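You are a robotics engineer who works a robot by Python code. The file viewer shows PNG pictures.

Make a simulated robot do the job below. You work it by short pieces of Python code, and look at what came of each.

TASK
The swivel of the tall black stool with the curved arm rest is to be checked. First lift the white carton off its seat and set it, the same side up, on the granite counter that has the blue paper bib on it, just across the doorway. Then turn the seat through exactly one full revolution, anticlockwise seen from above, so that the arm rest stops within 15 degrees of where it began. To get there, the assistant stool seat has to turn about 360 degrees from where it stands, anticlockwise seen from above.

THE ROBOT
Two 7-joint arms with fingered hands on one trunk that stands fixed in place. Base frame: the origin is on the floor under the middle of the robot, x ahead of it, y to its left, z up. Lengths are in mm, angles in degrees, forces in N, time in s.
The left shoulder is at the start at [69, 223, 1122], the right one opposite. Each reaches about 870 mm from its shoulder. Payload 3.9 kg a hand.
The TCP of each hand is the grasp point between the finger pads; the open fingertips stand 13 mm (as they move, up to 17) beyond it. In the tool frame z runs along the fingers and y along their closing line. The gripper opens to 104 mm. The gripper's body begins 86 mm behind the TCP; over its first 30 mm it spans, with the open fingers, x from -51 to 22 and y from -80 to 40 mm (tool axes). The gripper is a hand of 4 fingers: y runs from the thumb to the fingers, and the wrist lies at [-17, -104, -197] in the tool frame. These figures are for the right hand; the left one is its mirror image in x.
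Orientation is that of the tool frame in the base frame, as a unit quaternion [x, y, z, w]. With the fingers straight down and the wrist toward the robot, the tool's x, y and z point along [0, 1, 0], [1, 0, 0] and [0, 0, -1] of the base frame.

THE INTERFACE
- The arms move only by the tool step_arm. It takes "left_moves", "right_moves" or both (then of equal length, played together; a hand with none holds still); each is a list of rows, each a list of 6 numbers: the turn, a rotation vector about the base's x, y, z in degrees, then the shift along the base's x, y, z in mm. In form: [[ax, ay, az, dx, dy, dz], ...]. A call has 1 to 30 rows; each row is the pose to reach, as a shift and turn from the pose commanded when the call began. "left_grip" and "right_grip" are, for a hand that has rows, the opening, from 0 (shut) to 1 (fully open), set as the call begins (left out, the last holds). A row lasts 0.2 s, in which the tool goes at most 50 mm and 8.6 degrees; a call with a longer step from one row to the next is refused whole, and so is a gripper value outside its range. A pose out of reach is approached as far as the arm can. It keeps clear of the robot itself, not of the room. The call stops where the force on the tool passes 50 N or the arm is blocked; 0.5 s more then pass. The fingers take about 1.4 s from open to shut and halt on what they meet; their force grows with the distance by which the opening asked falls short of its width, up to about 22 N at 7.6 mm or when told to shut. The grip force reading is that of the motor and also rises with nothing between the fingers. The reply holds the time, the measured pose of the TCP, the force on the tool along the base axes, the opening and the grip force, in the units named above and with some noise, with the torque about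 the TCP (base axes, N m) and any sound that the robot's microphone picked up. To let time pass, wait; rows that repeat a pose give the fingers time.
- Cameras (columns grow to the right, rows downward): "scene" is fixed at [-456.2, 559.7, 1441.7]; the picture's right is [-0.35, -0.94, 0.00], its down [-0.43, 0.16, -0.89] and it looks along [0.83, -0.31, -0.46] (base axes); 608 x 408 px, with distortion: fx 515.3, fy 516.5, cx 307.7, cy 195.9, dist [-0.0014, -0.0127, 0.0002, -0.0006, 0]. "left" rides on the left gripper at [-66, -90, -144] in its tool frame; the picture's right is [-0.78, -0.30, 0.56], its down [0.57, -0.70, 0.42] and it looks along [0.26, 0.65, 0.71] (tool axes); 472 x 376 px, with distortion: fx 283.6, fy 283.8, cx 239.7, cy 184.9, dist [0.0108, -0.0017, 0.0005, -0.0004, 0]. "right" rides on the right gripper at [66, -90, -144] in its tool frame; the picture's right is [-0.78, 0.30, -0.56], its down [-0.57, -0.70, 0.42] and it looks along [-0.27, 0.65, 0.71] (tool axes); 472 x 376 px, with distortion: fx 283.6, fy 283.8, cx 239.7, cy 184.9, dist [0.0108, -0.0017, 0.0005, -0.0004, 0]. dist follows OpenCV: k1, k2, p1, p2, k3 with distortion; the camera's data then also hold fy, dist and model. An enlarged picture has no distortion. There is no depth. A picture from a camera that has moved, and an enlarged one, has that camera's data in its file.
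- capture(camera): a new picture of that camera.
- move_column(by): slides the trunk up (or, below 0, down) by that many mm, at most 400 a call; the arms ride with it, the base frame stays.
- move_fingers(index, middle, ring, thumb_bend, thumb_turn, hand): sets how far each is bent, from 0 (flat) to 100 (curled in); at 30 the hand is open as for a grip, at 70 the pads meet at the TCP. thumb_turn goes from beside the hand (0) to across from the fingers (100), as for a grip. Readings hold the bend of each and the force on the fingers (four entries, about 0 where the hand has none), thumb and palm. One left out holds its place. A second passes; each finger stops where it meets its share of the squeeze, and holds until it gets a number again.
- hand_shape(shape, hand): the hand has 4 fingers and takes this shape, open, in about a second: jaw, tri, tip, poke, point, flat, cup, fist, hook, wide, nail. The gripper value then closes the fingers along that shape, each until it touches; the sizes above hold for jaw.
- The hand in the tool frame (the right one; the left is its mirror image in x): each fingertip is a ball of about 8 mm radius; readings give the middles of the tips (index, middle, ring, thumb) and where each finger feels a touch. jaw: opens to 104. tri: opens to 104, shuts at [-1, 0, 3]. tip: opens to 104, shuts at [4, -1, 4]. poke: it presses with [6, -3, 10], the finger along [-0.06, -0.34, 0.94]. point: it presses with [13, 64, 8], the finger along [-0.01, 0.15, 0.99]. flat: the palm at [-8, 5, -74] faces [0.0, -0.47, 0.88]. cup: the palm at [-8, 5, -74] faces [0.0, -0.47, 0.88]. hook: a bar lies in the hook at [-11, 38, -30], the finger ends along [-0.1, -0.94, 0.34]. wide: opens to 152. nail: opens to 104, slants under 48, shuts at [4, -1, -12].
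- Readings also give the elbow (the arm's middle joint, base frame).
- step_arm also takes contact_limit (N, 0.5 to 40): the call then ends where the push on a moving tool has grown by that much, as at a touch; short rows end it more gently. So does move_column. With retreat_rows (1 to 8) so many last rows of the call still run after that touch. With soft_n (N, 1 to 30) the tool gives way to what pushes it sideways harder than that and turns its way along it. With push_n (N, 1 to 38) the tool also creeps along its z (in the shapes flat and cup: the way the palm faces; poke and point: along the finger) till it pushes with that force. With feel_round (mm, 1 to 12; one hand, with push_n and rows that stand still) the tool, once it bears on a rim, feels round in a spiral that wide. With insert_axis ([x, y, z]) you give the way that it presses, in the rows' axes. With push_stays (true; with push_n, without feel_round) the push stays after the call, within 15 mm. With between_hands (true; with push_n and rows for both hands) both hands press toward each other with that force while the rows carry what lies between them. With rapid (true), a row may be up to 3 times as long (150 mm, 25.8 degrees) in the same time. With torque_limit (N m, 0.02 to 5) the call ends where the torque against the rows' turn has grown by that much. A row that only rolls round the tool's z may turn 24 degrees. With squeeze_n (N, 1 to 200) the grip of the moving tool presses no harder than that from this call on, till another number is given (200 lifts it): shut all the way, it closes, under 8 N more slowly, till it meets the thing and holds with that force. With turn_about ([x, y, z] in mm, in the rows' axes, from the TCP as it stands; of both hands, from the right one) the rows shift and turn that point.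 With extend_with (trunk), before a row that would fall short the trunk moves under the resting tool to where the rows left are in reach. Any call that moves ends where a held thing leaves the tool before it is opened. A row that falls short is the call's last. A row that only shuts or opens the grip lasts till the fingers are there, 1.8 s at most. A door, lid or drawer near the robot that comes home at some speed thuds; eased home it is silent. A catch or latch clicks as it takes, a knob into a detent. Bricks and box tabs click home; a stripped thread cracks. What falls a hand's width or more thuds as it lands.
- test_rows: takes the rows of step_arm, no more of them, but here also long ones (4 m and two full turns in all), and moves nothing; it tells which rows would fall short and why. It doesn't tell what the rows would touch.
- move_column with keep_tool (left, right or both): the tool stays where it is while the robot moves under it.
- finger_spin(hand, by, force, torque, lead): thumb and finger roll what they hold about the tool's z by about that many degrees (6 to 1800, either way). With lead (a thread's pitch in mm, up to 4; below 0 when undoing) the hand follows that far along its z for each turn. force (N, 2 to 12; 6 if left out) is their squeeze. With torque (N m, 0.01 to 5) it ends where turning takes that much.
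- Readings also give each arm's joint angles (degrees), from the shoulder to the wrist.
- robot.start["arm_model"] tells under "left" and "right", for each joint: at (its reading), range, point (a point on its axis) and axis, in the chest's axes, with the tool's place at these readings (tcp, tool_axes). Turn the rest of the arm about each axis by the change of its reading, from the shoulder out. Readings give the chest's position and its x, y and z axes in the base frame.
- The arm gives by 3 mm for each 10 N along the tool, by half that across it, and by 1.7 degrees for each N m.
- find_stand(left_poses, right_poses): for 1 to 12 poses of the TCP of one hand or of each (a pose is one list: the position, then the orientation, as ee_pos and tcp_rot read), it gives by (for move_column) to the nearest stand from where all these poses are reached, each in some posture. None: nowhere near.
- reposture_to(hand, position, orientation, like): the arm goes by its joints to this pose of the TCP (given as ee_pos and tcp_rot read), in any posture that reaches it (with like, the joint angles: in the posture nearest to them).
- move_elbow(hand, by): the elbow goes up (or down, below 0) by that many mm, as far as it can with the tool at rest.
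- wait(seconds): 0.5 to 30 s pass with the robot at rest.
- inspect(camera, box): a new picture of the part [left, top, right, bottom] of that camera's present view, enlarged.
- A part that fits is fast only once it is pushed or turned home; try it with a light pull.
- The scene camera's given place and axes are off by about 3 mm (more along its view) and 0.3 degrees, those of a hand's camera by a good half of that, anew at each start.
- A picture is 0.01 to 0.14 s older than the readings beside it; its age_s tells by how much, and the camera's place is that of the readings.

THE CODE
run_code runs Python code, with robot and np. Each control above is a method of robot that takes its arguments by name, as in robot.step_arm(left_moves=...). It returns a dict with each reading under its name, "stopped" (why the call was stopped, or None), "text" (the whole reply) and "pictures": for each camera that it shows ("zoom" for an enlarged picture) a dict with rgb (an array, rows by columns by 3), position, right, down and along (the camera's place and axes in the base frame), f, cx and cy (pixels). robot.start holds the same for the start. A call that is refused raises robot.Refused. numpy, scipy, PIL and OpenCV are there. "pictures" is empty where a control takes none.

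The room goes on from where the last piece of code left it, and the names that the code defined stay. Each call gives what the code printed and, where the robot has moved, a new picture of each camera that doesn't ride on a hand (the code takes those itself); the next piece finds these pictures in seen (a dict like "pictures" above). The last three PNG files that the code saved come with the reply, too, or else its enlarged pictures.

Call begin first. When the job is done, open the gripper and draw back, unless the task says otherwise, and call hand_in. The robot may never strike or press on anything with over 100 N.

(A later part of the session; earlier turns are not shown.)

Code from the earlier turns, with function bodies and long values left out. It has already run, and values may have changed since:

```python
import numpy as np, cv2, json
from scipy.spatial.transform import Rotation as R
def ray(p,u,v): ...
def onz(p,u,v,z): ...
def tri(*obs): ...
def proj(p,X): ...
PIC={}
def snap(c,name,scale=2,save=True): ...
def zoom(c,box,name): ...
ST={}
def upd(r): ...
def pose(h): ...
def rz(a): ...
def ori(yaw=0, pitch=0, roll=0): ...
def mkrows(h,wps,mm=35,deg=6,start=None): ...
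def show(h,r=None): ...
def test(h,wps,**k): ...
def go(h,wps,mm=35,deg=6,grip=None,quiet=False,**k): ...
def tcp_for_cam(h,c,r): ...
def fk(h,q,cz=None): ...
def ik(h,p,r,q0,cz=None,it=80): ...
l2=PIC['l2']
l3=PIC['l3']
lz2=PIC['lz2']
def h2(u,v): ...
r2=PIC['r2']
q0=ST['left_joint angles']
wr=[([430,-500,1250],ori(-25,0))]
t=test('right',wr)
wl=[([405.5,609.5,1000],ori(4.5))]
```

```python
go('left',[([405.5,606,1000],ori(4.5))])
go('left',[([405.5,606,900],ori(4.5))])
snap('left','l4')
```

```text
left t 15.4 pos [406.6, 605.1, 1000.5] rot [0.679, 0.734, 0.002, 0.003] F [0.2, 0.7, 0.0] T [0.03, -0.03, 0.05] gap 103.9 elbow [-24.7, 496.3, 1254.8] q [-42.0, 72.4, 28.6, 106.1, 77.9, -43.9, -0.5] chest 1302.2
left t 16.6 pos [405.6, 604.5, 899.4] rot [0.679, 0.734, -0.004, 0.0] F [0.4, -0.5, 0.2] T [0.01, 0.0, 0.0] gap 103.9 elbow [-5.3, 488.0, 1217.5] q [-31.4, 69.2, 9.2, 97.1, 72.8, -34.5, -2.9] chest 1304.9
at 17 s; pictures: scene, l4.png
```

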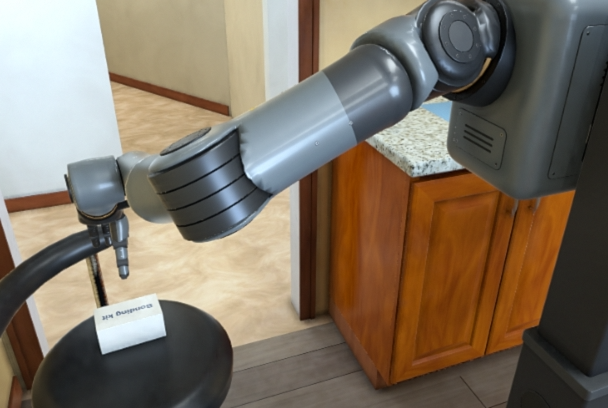

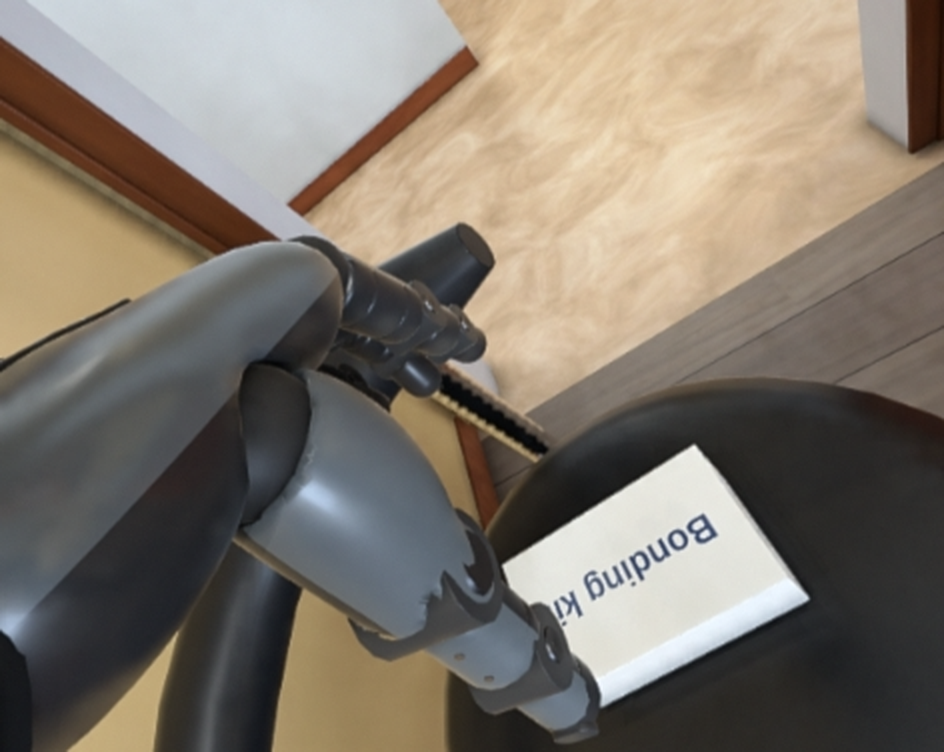

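```python
l4=PIC['l4']
print('far right',tri((l4,*h2(695,445)),(lz2,327,184),(l3,*h2(686,602))), onz(l4,*h2(695,445),780))
print('near right',onz(l4,*h2(793,577),780),onz(l4,*h2(809,598),725))
print('far edge',onz(l4,*h2(505,563),780),'near edge',onz(l4,*h2(598,682),780))
print('tip A',tri((l4,*h2(475,245)),(l2,*h2(749,347)),(l3,*h2(736,461))))
```

```text
far right (array([443.4, 551.9, 776.9]), [1.4, 2.4, 2.0]) [440.47551232 551.22205168 780.        ]
near right [373.29189776 543.83079461 780.        ] [373.13957349 545.27349076 725.        ]
far edge [430.7633989  665.32789161 780.        ] near edge [364.50161936 636.9079679  780.        ]
tip A (array([547.2, 588.9, 870. ]), [0.8, 1.3, 1.0])
at 17 s; pictures: none, as the robot has not moved
```

```python
go('left',[([404,605,810],ori(5))],mm=25)
r=go('left',[([404,605,752],ori(5))],mm=10,contact_limit=4)
print(ST['left_finger forces'])
snap('left','l5');zoom('scene',[40,220,240,380],'z')
```

```text
left t 17.9 pos [403.4, 606.2, 811.5] rot [0.676, 0.737, 0.001, -0.002] F [-0.8, 0.3, 1.0] T [-0.03, -0.01, -0.04] gap 103.9 elbow [16.2, 475.7, 1171.0] q [-21.0, 61.4, -2.7, 85.0, 70.0, -28.7, -9.4] chest 1304.9
left t 20.7 pos [404.7, 604.9, 750.1] rot [0.676, 0.737, 0.001, -0.001] F [-0.2, 0.0, 0.5] T [0.02, 0.0, 0.0] gap 103.9 elbow [42.1, 459.5, 1136.8] q [-12.8, 55.3, -8.7, 73.1, 73.3, -25.6, -19.0] chest 1304.9
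[0.1, 0.0, 0.0, 0.0, 0.0, 0.0]
z (410, 608, 3)
at 21 s; pictures: scene, l5.png, z.png
```

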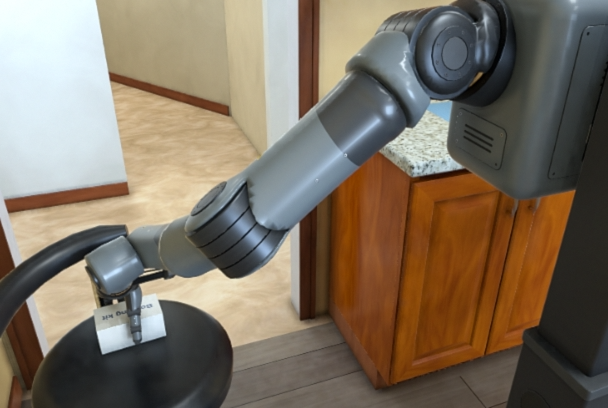

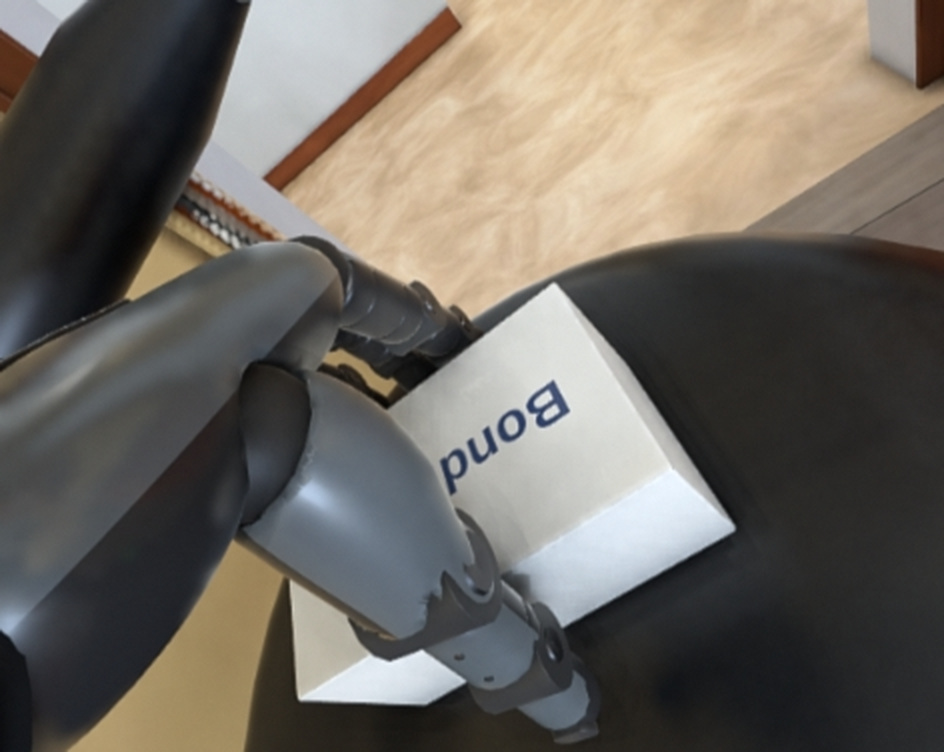

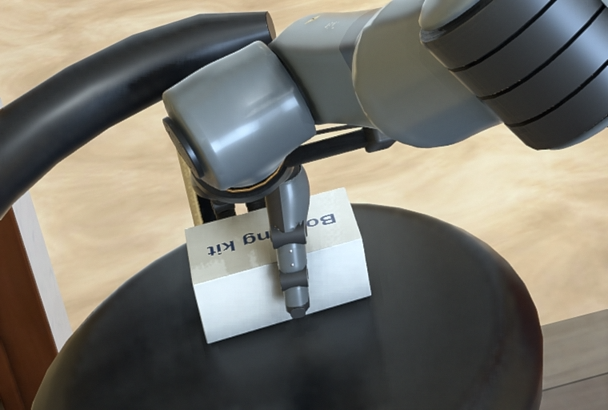

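```python
r=upd(robot.step_arm(left_moves=[[0]*6]*3,left_grip=0,squeeze_n=10));print(r['text'])
p,o=pose('left')
r=go('left',[(p+[0,0,30],None)],mm=8)
r=upd(robot.wait(seconds=0.6));show('left');print(ST['left_finger forces'])
snap('left','l6');zoom('scene',[40,220,240,380],'z')
```

```text
time_s: 23.0
left_ee_pos: [404.8, 604.9, 750.1]
left_tcp_rot: [0.676, 0.737, 0.001, -0.002]
left_force: [1.0, -0.1, 0.6]
left_mean force: [0.07, 0.04, -0.12]
left_torque: [0.0, -0.02, -0.03]
left_finger_gap: 65.0
left_grasp_force: 10.0
left_shape: jaw
left_bend: [46.0, 46.0, 46.0, 44.0, 99.0]
left_finger forces: [5.3, 3.0, 1.0, 0.1, 9.3, 0.0]
left_fingertips: [[-10.5, 38.2, 3.9], [10.5, 39.0, 3.5], [33.6, 39.5, 0.5], [0.1, -43.1, 2.5]]
left_touch: [[-9.4, 33.3, 4.4], [11.5, 33.6, 2.8], [33.2, 33.0, -0.2], [0.3, -37.0, 2.8]]
left_joint angles: [-12.8, 55.3, -8.7, 73.2, 73.2, -25.6, -18.9]
left_elbow: [42.1, 459.5, 1136.8]
right_ee_pos: [429.8, -500.8, 1250.2]
right_tcp_rot: [0.843, 0.538, 0.001, -0.001]
right_force: [-0.4, -0.8, -0.5]
right_mean force: [0.03, 0.08, 0.02]
right_torque: [-0.02, 0.01, 0.01]
right_finger_gap: 103.7
right_grasp_force: 0.0
right_shape: jaw
right_bend: [30.0, 30.0, 30.0, 30.0, 98.0]
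right_finger forces: [0.0, 0.0, 0.0, 0.0, 0.1, 0.0]
right_fingertips: [[11.8, 59.3, 3.7], [-10.9, 60.7, 3.2], [-35.1, 60.1, -0.6], [0.6, -59.4, 1.7]]
right_joint angles: [83.0, 134.3, -79.1, 109.8, -81.4, 60.4, -157.8]
right_elbow: [-13.8, -469.3, 1419.3]
left joints allow a turn about the tool's z of: [0.0, 0.0]
trunk travel left (down, up): [-755.0, 185.0]
chest position: [-0.0, -0.0, 1304.9]
chest axes: [[1.0, 0.0, -0.0002], [0.0, 1.0, 0.0], [0.0002, 0.0, 1.0]]
left t 24.2 pos [405.1, 605.6, 781.3] rot [0.676, 0.737, 0.001, -0.002] F [0.2, 0.4, -1.6] T [0.01, 0.01, -0.01] gap 65.0 elbow [27.6, 471.7, 1152.3] q [-17.2, 59.2, -6.7, 80.1, 70.7, -26.5, -12.2] chest 1303.5
left t 24.8 pos [405.1, 605.6, 781.0] rot [0.676, 0.737, 0.001, -0.002] F [-0.1, 0.9, -1.8] T [-0.01, -0.03, -0.04] gap 65.0 elbow [27.6, 471.7, 1152.3] q [-17.1, 59.2, -6.7, 80.0, 70.8, -26.5, -12.4] chest 1303.6
[5.4, 3.0, 1.0, 0.0, 9.4, 0.0]
z (410, 608, 3)
at 25 s; pictures: scene, l6.png, z.png
```

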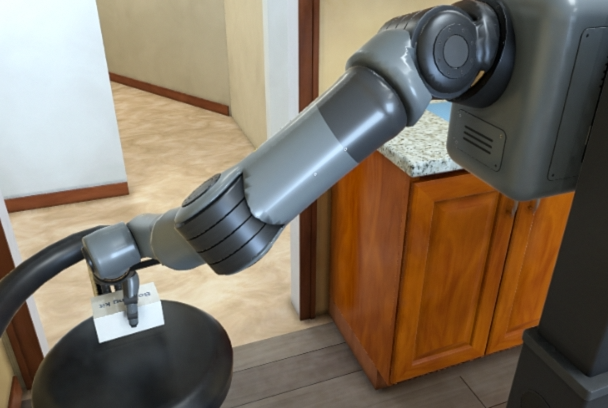

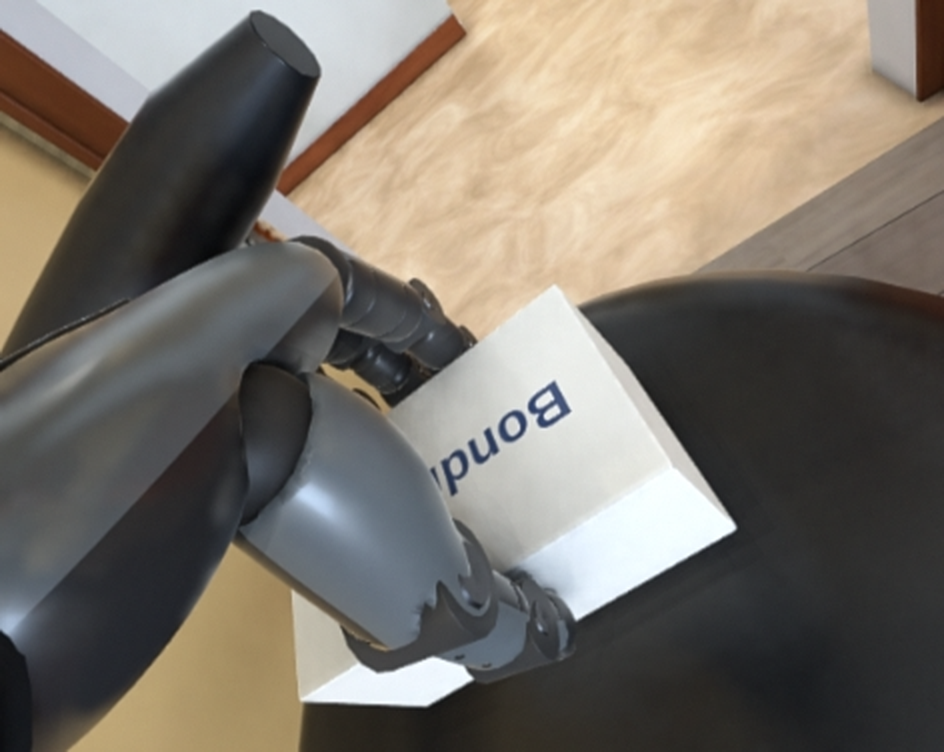

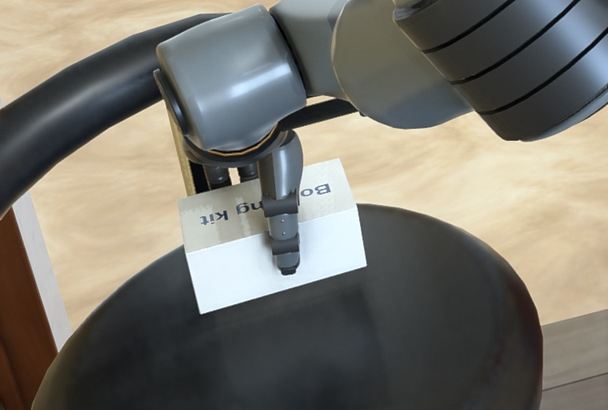

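```python
go('left',[([400,600,1030],ori(5))],mm=25)
wl=[([560,300,1030],ori(-10)),([650,-205,1030],ori(-35))]
test('left',wl+[([650,-205,940],ori(-35))],mm=45)
```

```text
left t 27.3 pos [400.7, 599.0, 1031.1] rot [0.676, 0.737, 0.002, 0.002] F [-0.5, 0.2, -1.0] T [0.0, -0.01, 0.03] gap 65.0 elbow [-34.6, 493.2, 1268.4] q [-46.9, 72.8, 35.4, 109.6, 79.1, -46.4, 1.6] chest 1304.0
22 every row is in reach
left fingertips at the last pose, as now bent (base frame): [[674.0, -234.0, 936.0], [687.0, -218.0, 936.0], [700.0, -200.0, 940.0], [614.0, -180.0, 937.0]]
at 27 s; pictures: scene
```

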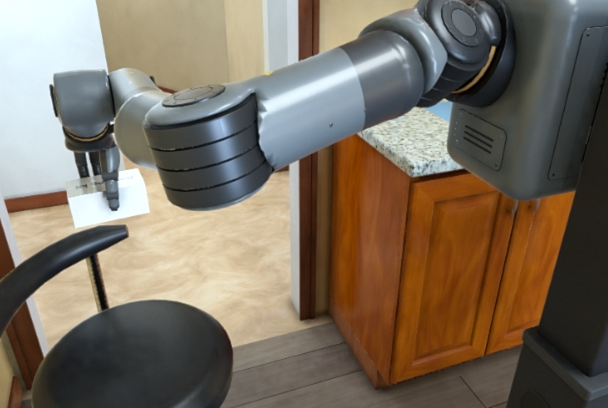

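```python
snap('scene','s_empty',save=False);zoom('scene',[0,200,300,408],'sz_empty')
go('left',wl,mm=32)
snap('left','l7')
```

```text
sz_empty (410, 608, 3)
left t 33.6 pos [649.1, -204.3, 1031.3] rot [0.887, 0.461, 0.001, 0.001] F [-0.4, 0.7, -2.2] T [-0.02, 0.02, -0.02] gap 65.1 elbow [347.9, 140.2, 1212.3] q [70.9, 1.0, -60.9, 57.2, 42.0, -59.2, 34.8] chest 1302.8
at 34 s; pictures: scene, sz_empty.png, l7.png
```

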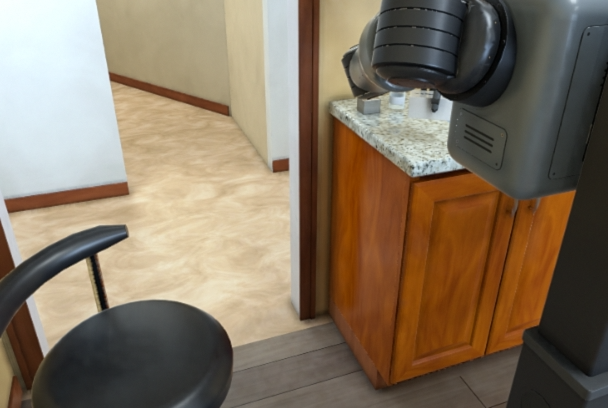

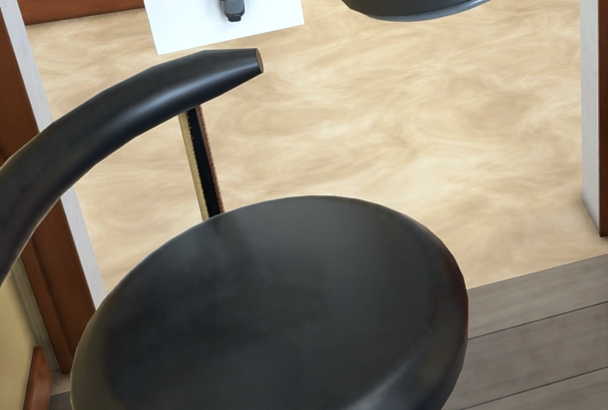

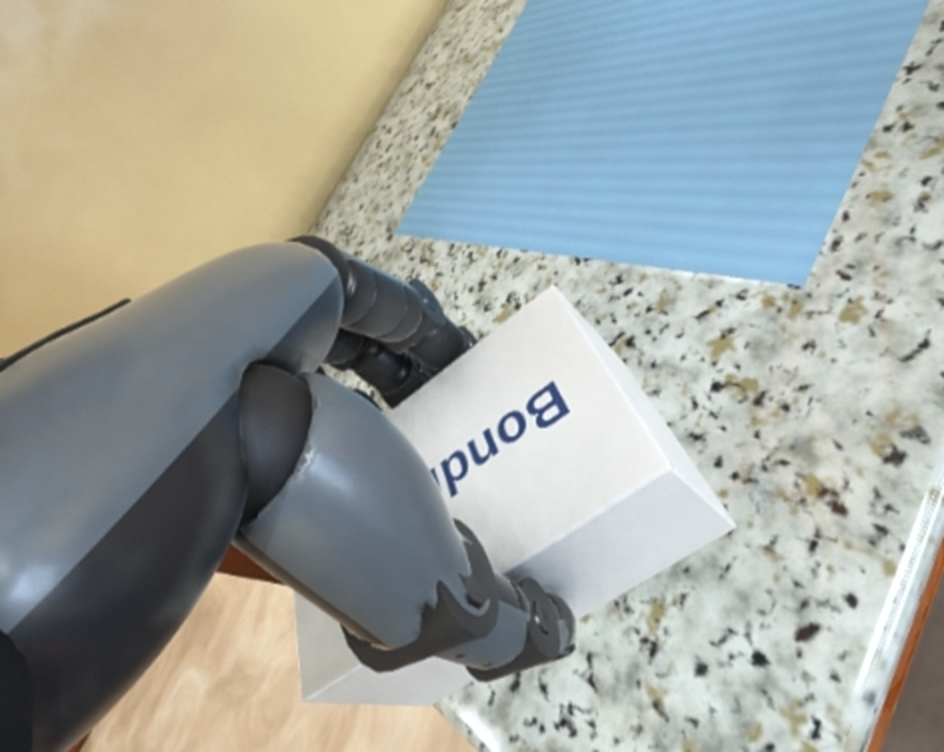

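```python
l7=PIC['l7']
print(tri((l7,*h2(803,287)),(r2,*h2(488,484))),tri((l7,*h2(394,234)),(r2,*h2(490,253))))
test('left',[([662,-205,935],ori(-35))])
go('left',[([662,-205,975],ori(-35))],mm=15)
```

```text
(array([ 627.7, -354.6,  915. ]), [0.2, 0.2]) (array([ 953. , -352. ,  918.5]), [0.8, 0.8])
3 every row is in reach
left fingertips at the last pose, as now bent (base frame): [[687.0, -235.0, 929.0], [700.0, -218.0, 929.0], [713.0, -200.0, 933.0], [626.0, -181.0, 931.0]]
left t 34.9 pos [662.6, -203.8, 972.7] rot [0.888, 0.461, -0.003, -0.001] F [-0.7, -0.1, -1.2] T [-0.05, 0.0, 0.02] gap 65.1 elbow [345.6, 115.8, 1219.2] q [73.7, -2.7, -71.3, 44.3, 50.7, -47.8, 34.1] chest 1302.6
at 35 s; pictures: scene
```

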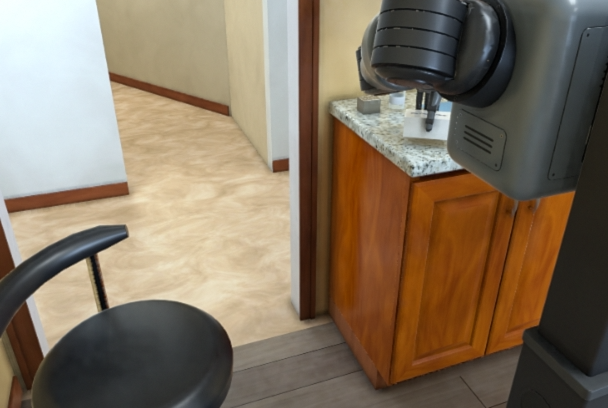

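```python
r=go('left',[([662,-205,932],ori(-35))],mm=3,contact_limit=3)
r=upd(robot.wait(seconds=0.6));show('left');print(r.get('left_mean force'),ST['left_finger forces'])
snap('left','l8');zoom('scene',[360,80,480,180],'z')
```

```text
STOPPED stopped in row 10 (left hand): the force on the tool changed by as much as was asked; the commanded pose now lies on the row's line, as far along as the tool got
left t 37.4 pos [663.2, -206.9, 949.2] rot [0.887, 0.462, -0.001, -0.002] F [0.2, -0.2, -1.2] T [0.03, 0.0, -0.03] gap 65.2 elbow [348.4, 107.8, 1231.4] q [79.2, -2.9, -87.7, 41.4, 64.0, -39.4, 38.9] chest 1301.5
left t 38.0 pos [663.1, -207.2, 950.9] rot [0.885, 0.465, -0.002, -0.001] F [-0.8, -0.5, -0.6] T [0.0, 0.04, 0.02] gap 65.2 elbow [348.4, 107.8, 1231.4] q [79.2, -2.9, -87.7, 41.5, 63.6, -39.6, 39.6] chest 1301.5
[0.02, -0.3, -1.51] [4.9, 3.2, 1.2, 0.1, 9.3, 0.0]
z (410, 608, 3)
at 38 s; pictures: scene, l8.png, z.png
```

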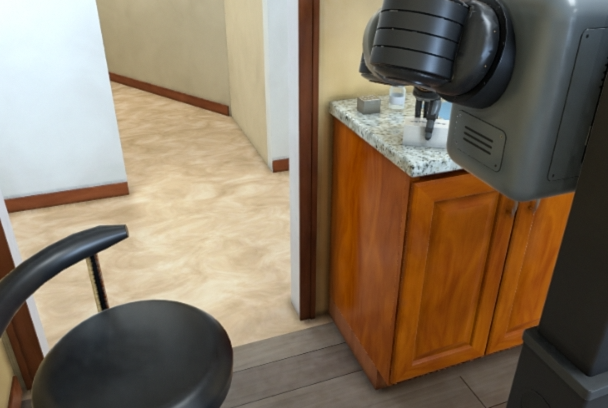

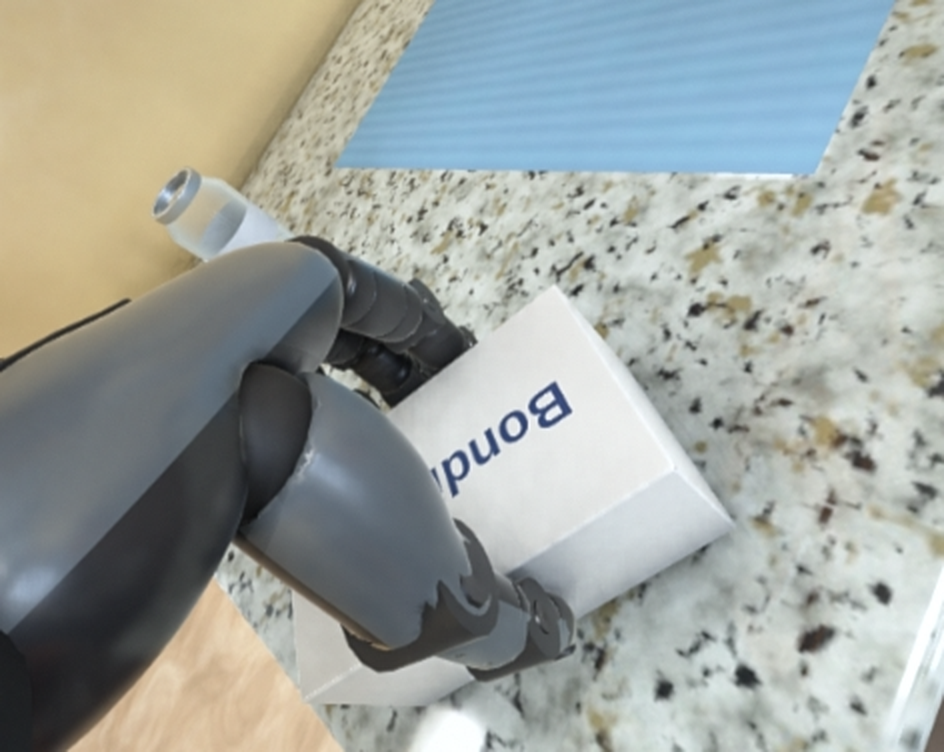

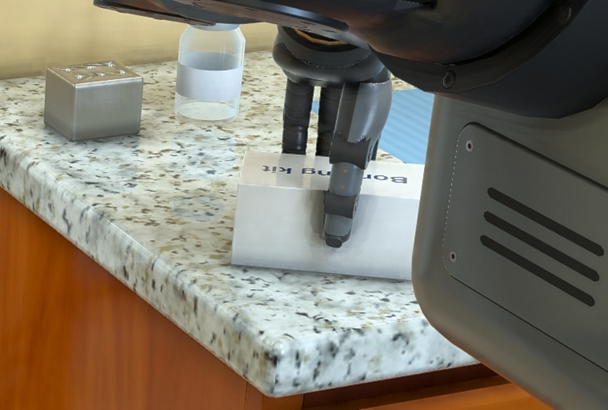

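```python
for i in range(10):
    r=upd(robot.step_arm(left_moves=[[0,0,0,0,0,-1.5]]*4))
    print(ST['left_ee_pos'],r.get('left_mean force'),ST['left_finger forces'],r['stopped'])
    if r['left_mean force'][2]>0.0: break
```

```text
[661.4, -205.0, 949.8] [0.1, 0.63, 0.98] [4.9, 3.1, 1.1, 0.1, 9.9, 0.0] None
at 39 s; pictures: scene
```

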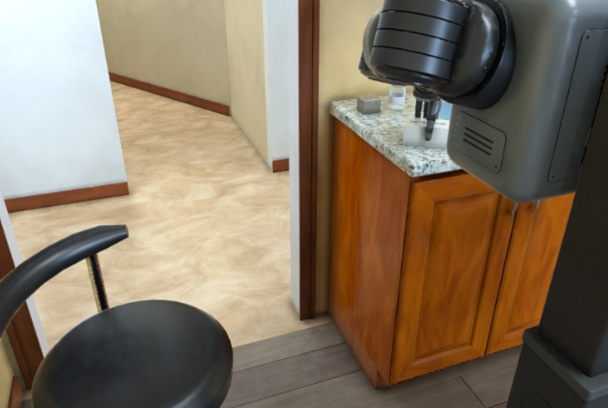

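```python
r=upd(robot.step_arm(left_moves=[[0]*6]*2,left_grip=1));show('left',r)
p,o=pose('left')
go('left',[(p+[0,0,110],None)],mm=15)
snap('left','l9');zoom('scene',[360,80,480,180],'z')
```

```text
left t 40.5 pos [662.9, -206.5, 947.3] rot [0.885, 0.465, -0.002, -0.002] F [-0.3, -0.3, 0.1] T [0.01, 0.01, -0.01] gap 102.9 elbow [349.6, 109.6, 1238.0] q [80.2, -2.8, -90.1, 41.5, 65.6, -38.7, 40.4] chest 1300.2
left t 42.5 pos [659.8, -205.7, 1058.1] rot [0.885, 0.465, -0.001, 0.0] F [-0.3, -0.4, -0.8] T [0.01, -0.03, -0.02] gap 102.9 elbow [370.1, 143.0, 1294.2] q [87.9, 7.7, -83.3, 57.8, 66.5, -49.3, 43.5] chest 1304.0
z (410, 608, 3)
at 43 s; pictures: scene, l9.png, z.png
```

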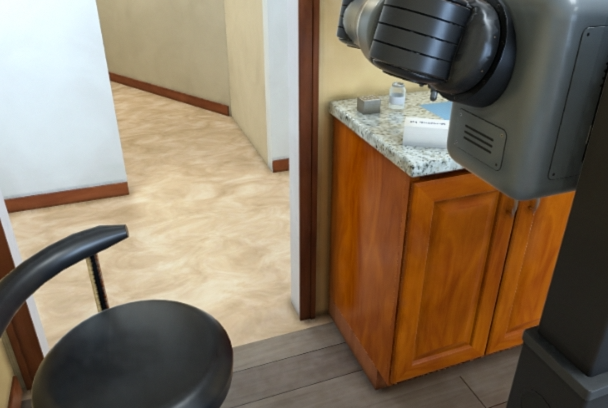

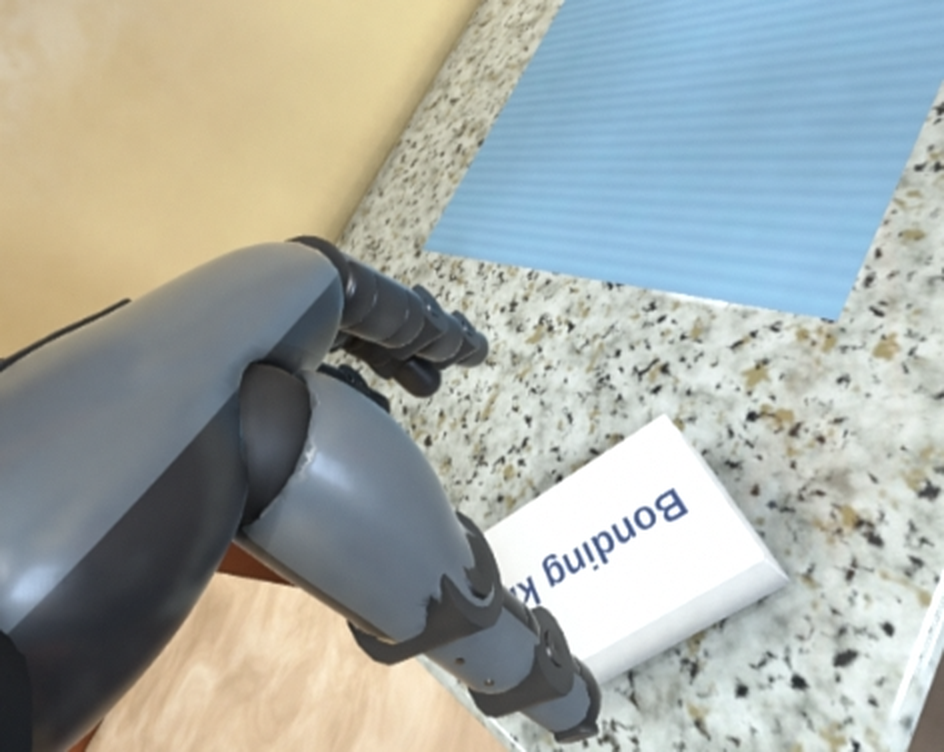

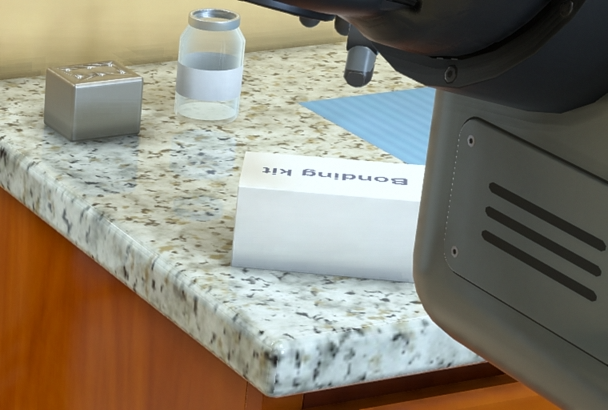

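```python
go('left',[([640,-100,1100],ori(-25)),([560,300,1100],ori(20))],mm=40)
wl=[([560,350,1100],ori(95,0))]
t=test('left',wl)
if 'every row' in t['text']:
    go('left',wl);snap('left','l10')
```

```text
left t 45.9 pos [560.7, 297.6, 1100.2] rot [0.573, 0.819, 0.002, -0.001] F [-0.9, 0.5, -0.4] T [-0.01, 0.01, -0.04] gap 102.9 elbow [184.7, 490.2, 1369.5] q [70.6, 93.0, -81.5, 128.6, 51.2, -63.7, 86.3] chest 1301.2
13 every row is in reach
left fingertips at the last pose, as now bent (base frame): [[568.0, 410.0, 1097.0], [545.0, 411.0, 1096.0], [521.0, 409.0, 1100.0], [566.0, 292.0, 1099.0]]
left t 49.0 pos [559.9, 351.6, 1099.1] rot [-0.042, 0.999, 0.001, 0.0] F [-0.1, -0.5, -0.7] T [0.01, 0.0, 0.02] gap 102.9 elbow [269.9, 445.9, 1344.7] q [75.5, 74.5, -79.5, 108.7, 71.4, -107.7, 143.2] chest 1302.7
at 49 s; pictures: scene, l10.png
```

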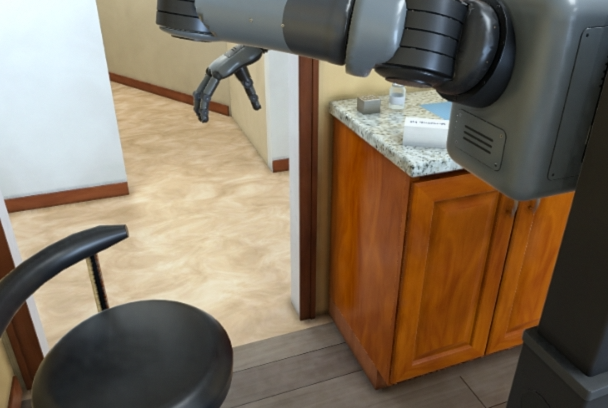

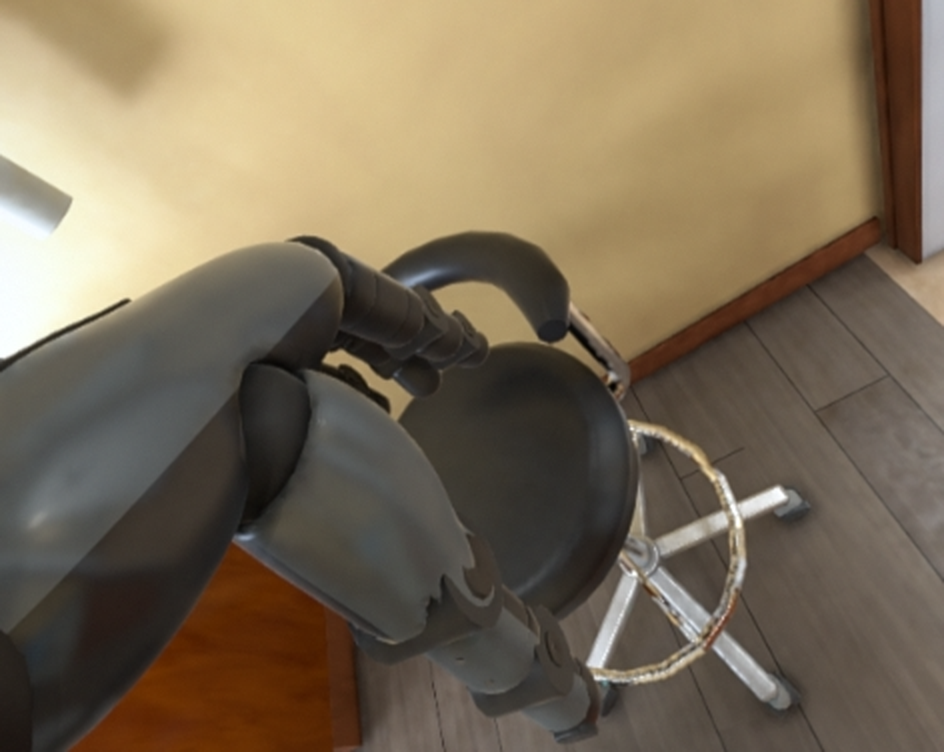

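```python
REF10=(np.array(ST['left_ee_pos']),R.from_quat(ST['left_tcp_rot']),list(ST['left_joint angles']))
zoom('left',[180,100,440,376],'lz10')
from scipy.optimize import least_squares
obs=[('sz_empty',[(71,380),(80,338),(110,292),(150,254),(200,224),(260,203),(320,196),(380,205),(430,230),(460,270),(468,310),(462,360),(445,400)]),
('lz2',[(156,250),(160,205),(180,170),(215,140),(260,124),(310,126),(360,145),(400,180),(428,225),(437,280),(428,330),(408,365),(190,340)]),
('lz3',[(90,180),(120,147),(160,127),(200,121),(245,130),(300,167),(335,215),(352,280),(350,330),(338,370)]),
('l10',[h2(400,415),h2(450,366),h2(525,343),h2(580,361),h2(620,405),h2(638,470),h2(628,540),h2(600,585),h2(565,615)])]
def seatpts(x):
    cx,cy,Rr,zc,a=x
    th=np.radians(np.arange(0,360,2));ph=np.radians(np.arange(-90,91,10))
    rr=Rr-a+a*np.cos(ph);zz=zc+a*np.sin(ph)
    return np.stack([cx+np.outer(rr,np.cos(th)),cy+np.outer(rr,np.sin(th)),np.outer(zz,np.ones_like(th))],-1).reshape(-1,3)
def res(x):
    P=seatpts(x);out=[]
    for n,uvs in obs:
        hull=cv2.convexHull(proj(PIC[n],P).astype(np.float32))
        d=np.linalg.norm(np.array(PIC[n]['position'])-[x[0],x[1],x[3]])/PIC[n]['f']
        out+=[cv2.pointPolygonTest(hull,(float(u),float(v)),True)*d for u,v in uvs]
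    return np.array(out)
f=least_squares(res,[337,612,190,690,30],diff_step=1e-3);print(f.x,np.abs(f.fun).max(),f.fun.std())
```

```text
lz10 (376, 472, 3)
[353.57761084 609.42254935 184.07030021 672.95870462  54.4456583 ] 11.597571688689936 3.73624959358344
at 49 s; pictures: lz10.png
```

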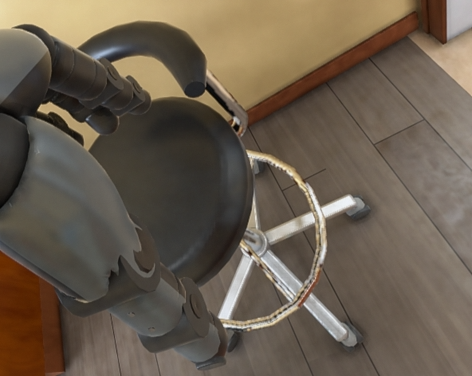

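```python
C=np.array([353.6,609.4])
def pol(P): d=np.array(P[:2])-C;return round(float(np.hypot(*d)),1),round(float(np.degrees(np.arctan2(d[1],d[0]))),1),round(float(P[2]),1)
lines=[('sz_empty',(190,110),(213,214)),('lz10',(209,80),(238,112)),('l4',h2(445,385),h2(535,445)),('lz2',(268,83),(290,114))]
Ns=[];ds=[]
for n,a,b in lines:
    o,w1=ray(PIC[n],*a);_,w2=ray(PIC[n],*b);N=np.cross(w1,w2);N/=np.linalg.norm(N);Ns.append(N);ds.append(N@o)
Ns=np.array(Ns);ds=np.array(ds)
for z in (720,780,840):
    xy=np.linalg.lstsq(Ns[:,:2],ds-Ns[:,2]*z,rcond=None)[0];print(z,xy,pol([*xy,z]),(Ns@[*xy,z]-ds).round(1))
lz10=PIC['lz10']
print('hub',[onz(lz10,258,243,z).round() for z in (100,130,160)])
print('tipA',tri((lz10,195,89),(l4,*h2(475,245)),(l2,*h2(749,347)),(l3,*h2(736,461)),(PIC['l6'],*h2(284,44))))
print('tipB',[pol(onz(PIC['lz3'],37,112,z)) for z in(850,870)],[pol(onz(lz2,95,178,z)) for z in(850,870)])
# arm rest outline fit
aobs=[('lz2',[(113,110),(140,82),(170,62),(205,47),(240,39),(270,39)],[(135,140),(165,113),(200,91),(240,81)]),
('lz3',[(70,62),(110,38),(160,31),(200,33),(240,46),(270,70)],[(90,93),(130,78),(170,79),(205,92),(240,114)]),
('sz_empty',[(10,155),(60,117),(110,84),(160,60),(200,50)],[(40,212),(80,176),(130,140),(170,118)])]
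def ares(x):
    Ra,za,rt=x;th=np.radians(np.arange(-6,100,.5))
    P=np.stack([C[0]+Ra*np.cos(th),C[1]+Ra*np.sin(th),za+0*th],1);out=[]
    for n,a,b in aobs:
        for uv in a+b:
            o,w=ray(PIC[n],*uv);out.append(np.linalg.norm(np.cross(P-o,w),axis=1).min()-rt)
    return np.array(out)
f=least_squares(ares,[200,870,25]);print(f.x,f.fun.round())
```

```text
720 [550.49406289 669.77846882] (205.9, 17.0, 720.0) [-2.  -1.   1.9  0.3]
780 [549.90618368 669.69319721] (205.4, 17.1, 780.0) [-1.6 -0.7  1.7 -0.1]
840 [549.31830448 669.60792561] (204.8, 17.1, 840.0) [-1.1 -0.3  1.6 -0.5]
hub [array([349., 622., 100.]), array([357., 612., 130.]), array([364., 603., 160.])]
tipA (array([546.7, 589.3, 869.1]), [1.6, 0.7, 2.1, 0.6, 1.6])
tipB [(203.4, 98.6, 850.0), (185.0, 96.4, 870.0)] [(204.2, 99.9, 850.0), (187.9, 100.5, 870.0)]
[196.1306532  868.04555816  26.41391415] [ -5.  -3.  -3.  -2.  -1.  -2.   3.   6.   3.   1.  -8.   0.   1.   3.
   4.  -1.   0.  -2.  -2.  -1.  -2.   4.   0.   3.   6.   4. -10.   1.
   2.   0.]
at 49 s; pictures: none, as the robot has not moved
```

```python
def onarc(th,z=866,r=197): return np.array([C[0]+r*np.cos(np.radians(th)),C[1]+r*np.sin(np.radians(th)),z])
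go('left',[([540,520,1080],ori(60)),(onarc(40,1000),ori(40))],mm=35)
snap('left','l11')
test('left',[(onarc(40),ori(40))]+[(onarc(t),ori(t)) for t in range(45,181,5)],mm=200,deg=30)
```

```text
left t 52.2 pos [507.8, 736.1, 1000.9] rot [0.423, 0.906, -0.005, 0.002] F [1.0, -0.4, -0.3] T [-0.01, -0.02, 0.01] gap 102.9 elbow [154.0, 503.9, 1345.7] q [57.0, 96.8, -94.6, 72.8, 88.7, -24.6, 41.6] chest 1300.7
29 every row is in reach
left fingertips at the last pose, as now bent (base frame): [[97.0, 622.0, 863.0], [94.0, 599.0, 862.0], [94.0, 575.0, 867.0], [214.0, 610.0, 865.0]]
at 52 s; pictures: scene, l11.png
```

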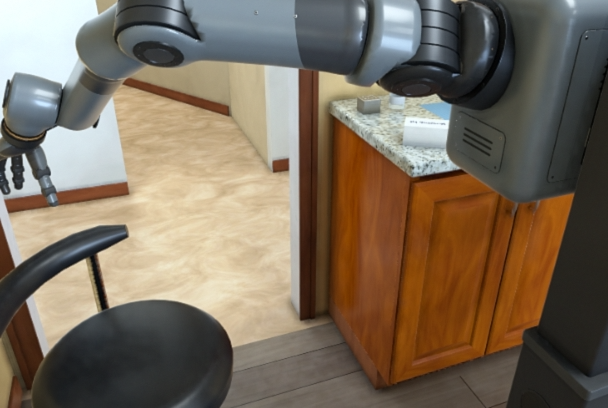

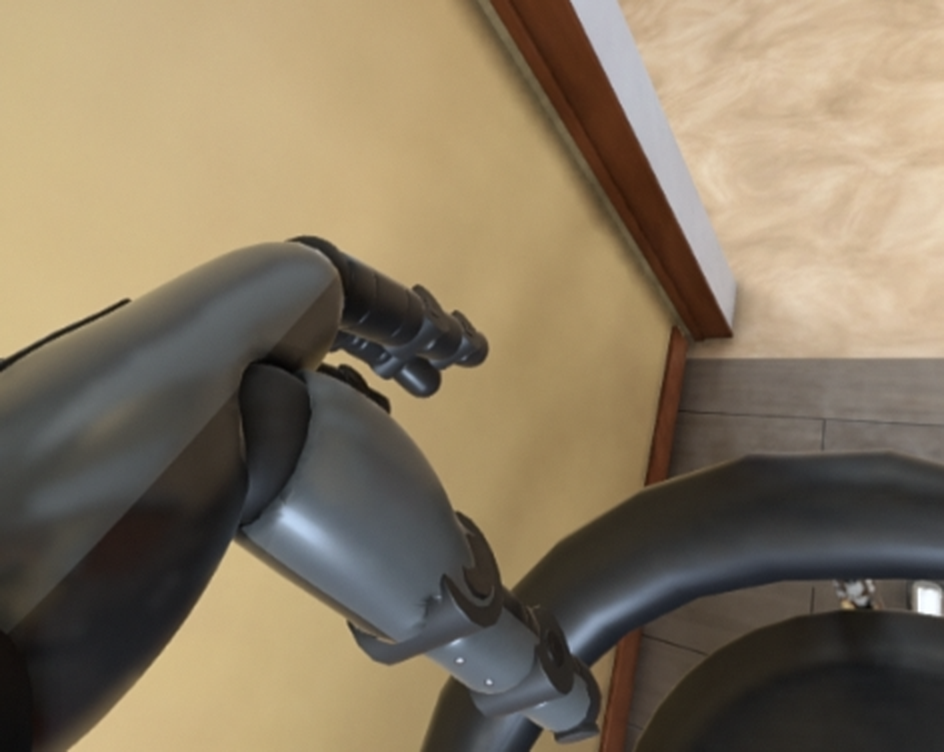

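```python
aobs.append(('l11',[h2(520,583),h2(560,538),h2(600,514),h2(650,488),h2(750,456),h2(880,453),h2(440,695)],[h2(600,657),h2(640,627),h2(720,593),h2(790,581),h2(545,735)]))
def ares(x):
    Ra,za,rt,dR,dz=x;thd=np.arange(-6,100,.5);th=np.radians(thd);k=(thd-45)/45
    P=np.stack([C[0]+(Ra+dR*k)*np.cos(th),C[1]+(Ra+dR*k)*np.sin(th),za+dz*k],1);out=[]
    for n,a,b in aobs:
        for uv in a+b:
            o,w=ray(PIC[n],*uv);out.append(np.linalg.norm(np.cross(P-o,w),axis=1).min()-rt)
    return np.array(out)
f=least_squares(ares,[200,870,25,0,0],loss='soft_l1');print(f.x,f.fun.round())
```

```text
[203.49667896 858.77448021  26.66619101  10.44937131 -18.27505102] [ -2.  -2.  -3.  -3.  -3.  -4.   1.   6.   4.   3.  -5.  -0.  -2.   0.
   2.  -2.  -0.  -0.   1.   1.  -4.   8.   4.   5.   5.   0. -10.  -3.
  -0.   1.  -0.   3.   2.   2.   2.  -2.   1.  -1.  -1.  -1.  -2.   2.]
at 52 s; pictures: none, as the robot has not moved
```

```python
go('left',[(onarc(40,920,202),ori(42))],mm=20)
r=go('left',[(onarc(40,857,202),ori(42))],mm=8,contact_limit=4)
print(ST['left_finger forces'])
snap('left','l12');zoom('scene',[0,150,200,330],'z')
```

```text
left t 53.6 pos [504.7, 738.9, 920.0] rot [0.407, 0.913, 0.0, 0.001] F [-0.2, -0.2, -0.1] T [0.03, -0.02, 0.01] gap 102.9 elbow [180.3, 497.1, 1302.5] q [49.3, 86.9, -96.7, 64.2, 81.0, -16.5, 53.4] chest 1299.4
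left t 56.6 pos [508.8, 740.4, 858.4] rot [0.407, 0.913, 0.001, 0.001] F [0.2, 0.7, -0.5] T [-0.01, -0.02, -0.03] gap 102.9 elbow [206.7, 478.1, 1243.8] q [43.6, 74.9, -94.4, 49.8, 88.7, -13.2, 45.8] chest 1299.4
[0.0, 0.0, 0.2, 0.0, 0.0, 0.0]
z (410, 608, 3)
at 57 s; pictures: scene, l12.png, z.png
```

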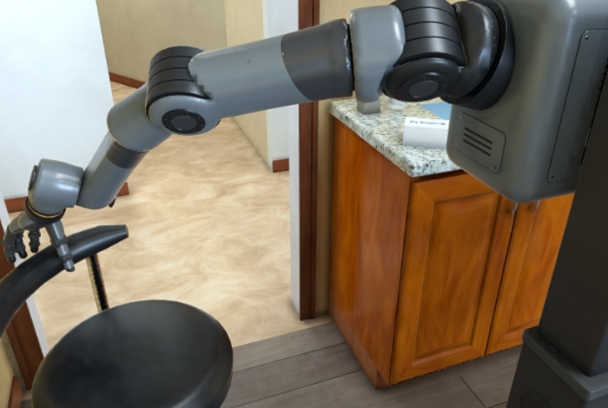

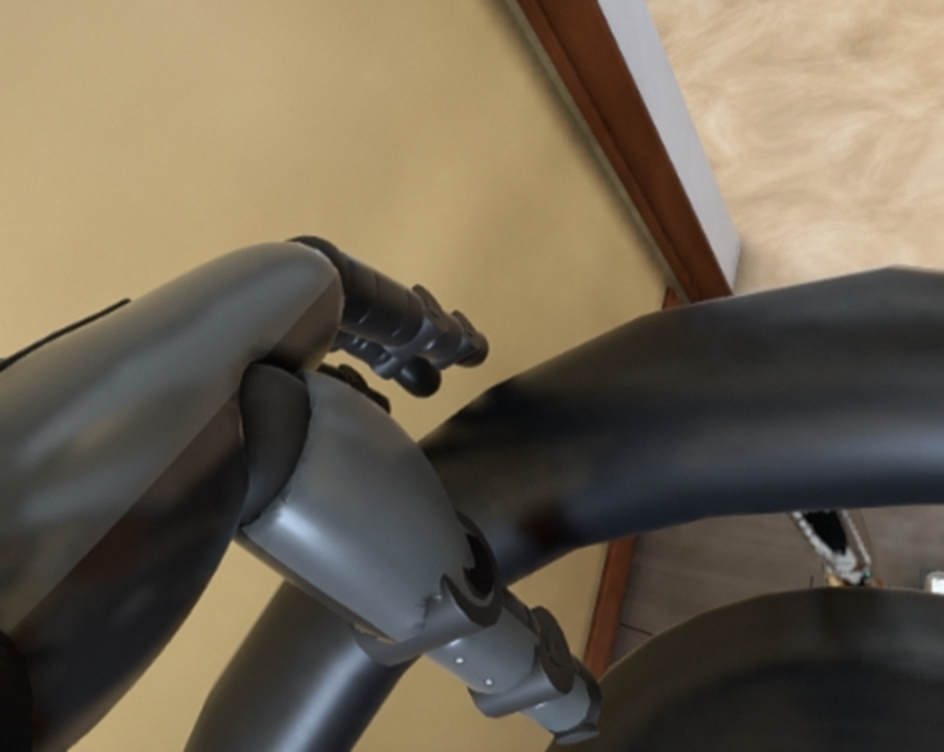

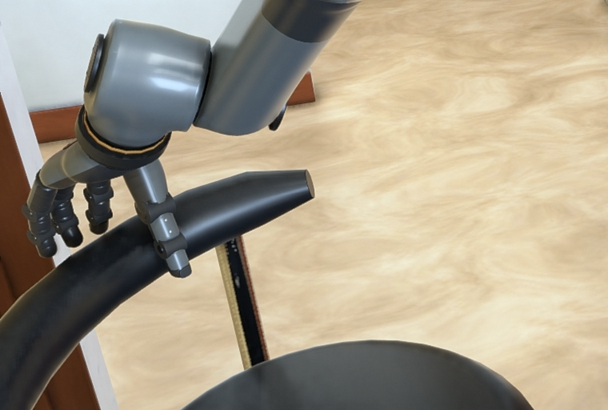

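```python
r=upd(robot.step_arm(left_moves=[[0,0,0,0,0,-2]]*3,left_grip=0,squeeze_n=12))
def rep(r):
    show('left',r);print(' mean',r.get('left_mean force'),'fing',ST['left_finger forces'],'tips',ST['left_fingertips'],'touch',r.get('left_touch'))
rep(r)
r=upd(robot.wait(seconds=0.6));rep(r)
snap('left','l13')
```

```text
left t 57.8 pos [510.8, 740.3, 854.7] rot [0.407, 0.913, 0.001, 0.001] F [-0.2, -0.2, -0.3] T [0.02, 0.0, 0.02] gap 83.5 elbow [208.0, 478.6, 1247.4] q [43.4, 74.4, -94.3, 49.2, 88.9, -13.1, 45.6] chest 1299.4
 mean [-0.12, -0.07, 0.19] fing [0.0, 0.1, 0.0, 0.1, 0.0, 0.1] tips [[-11.1, 49.3, 4.2], [11.7, 46.0, 4.4], [33.9, 45.8, -0.3], [-0.3, -52.2, 2.7]] touch None
left t 58.5 pos [511.5, 740.4, 854.8] rot [0.407, 0.913, 0.001, 0.0] F [1.1, 0.4, 0.1] T [0.06, 0.0, 0.02] gap 67.6 elbow [206.4, 473.8, 1239.6] q [43.4, 74.3, -94.1, 49.0, 89.2, -13.2, 45.1] chest 1299.4
 mean [1.0, 0.9, 0.0] fing [1.1, 0.0, 0.3, 0.0, 0.1, 0.0] tips [[-10.0, 37.2, 3.4], [10.7, 41.1, 4.1], [32.7, 39.8, -0.3], [0.4, -43.3, 3.2]] touch [[-10.1, 32.1, 5.4], None, [33.3, 34.1, 3.1], None]
at 59 s; pictures: scene, l13.png
```

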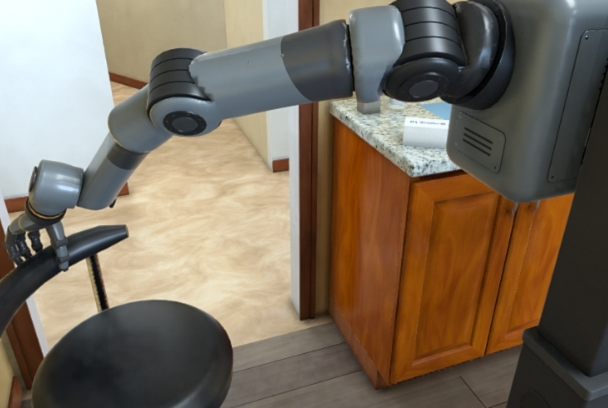

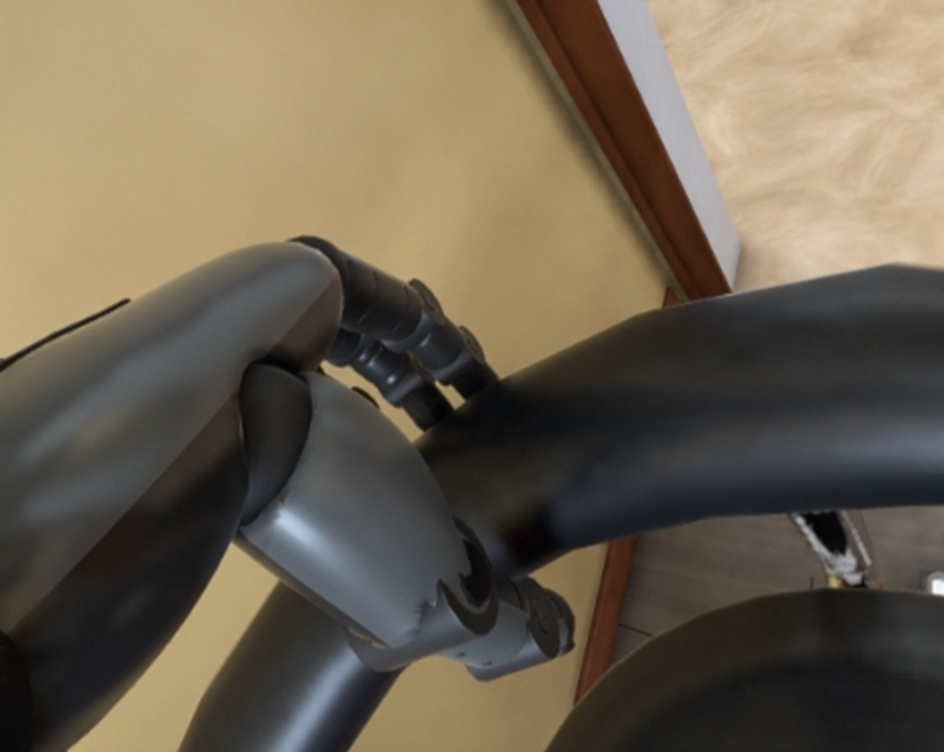

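```python
r=upd(robot.wait(seconds=1.5));rep(r);print(ST['left_grasp_force'])
snap('left','l13')
```

```text
left t 61.0 pos [511.4, 740.2, 854.6] rot [0.407, 0.913, 0.002, 0.001] F [0.9, 0.0, 0.2] T [0.01, -0.04, -0.04] gap 53.8 elbow [209.8, 476.4, 1242.1] q [43.4, 74.1, -94.1, 48.8, 89.3, -13.1, 45.0] chest 1299.4
 mean [0.43, 0.25, 0.31] fing [6.3, 3.2, 1.3, 0.1, 10.1, 0.0] tips [[-10.0, 36.9, 3.5], [11.2, 39.7, 4.0], [32.7, 39.8, -0.3], [0.6, -30.4, 2.7]] touch [[-9.7, 31.5, 4.8], [11.8, 34.0, 4.8], [33.3, 34.3, 2.7], [-0.6, -24.5, 4.2]]
12.2
at 61 s; pictures: scene, l13.png
```

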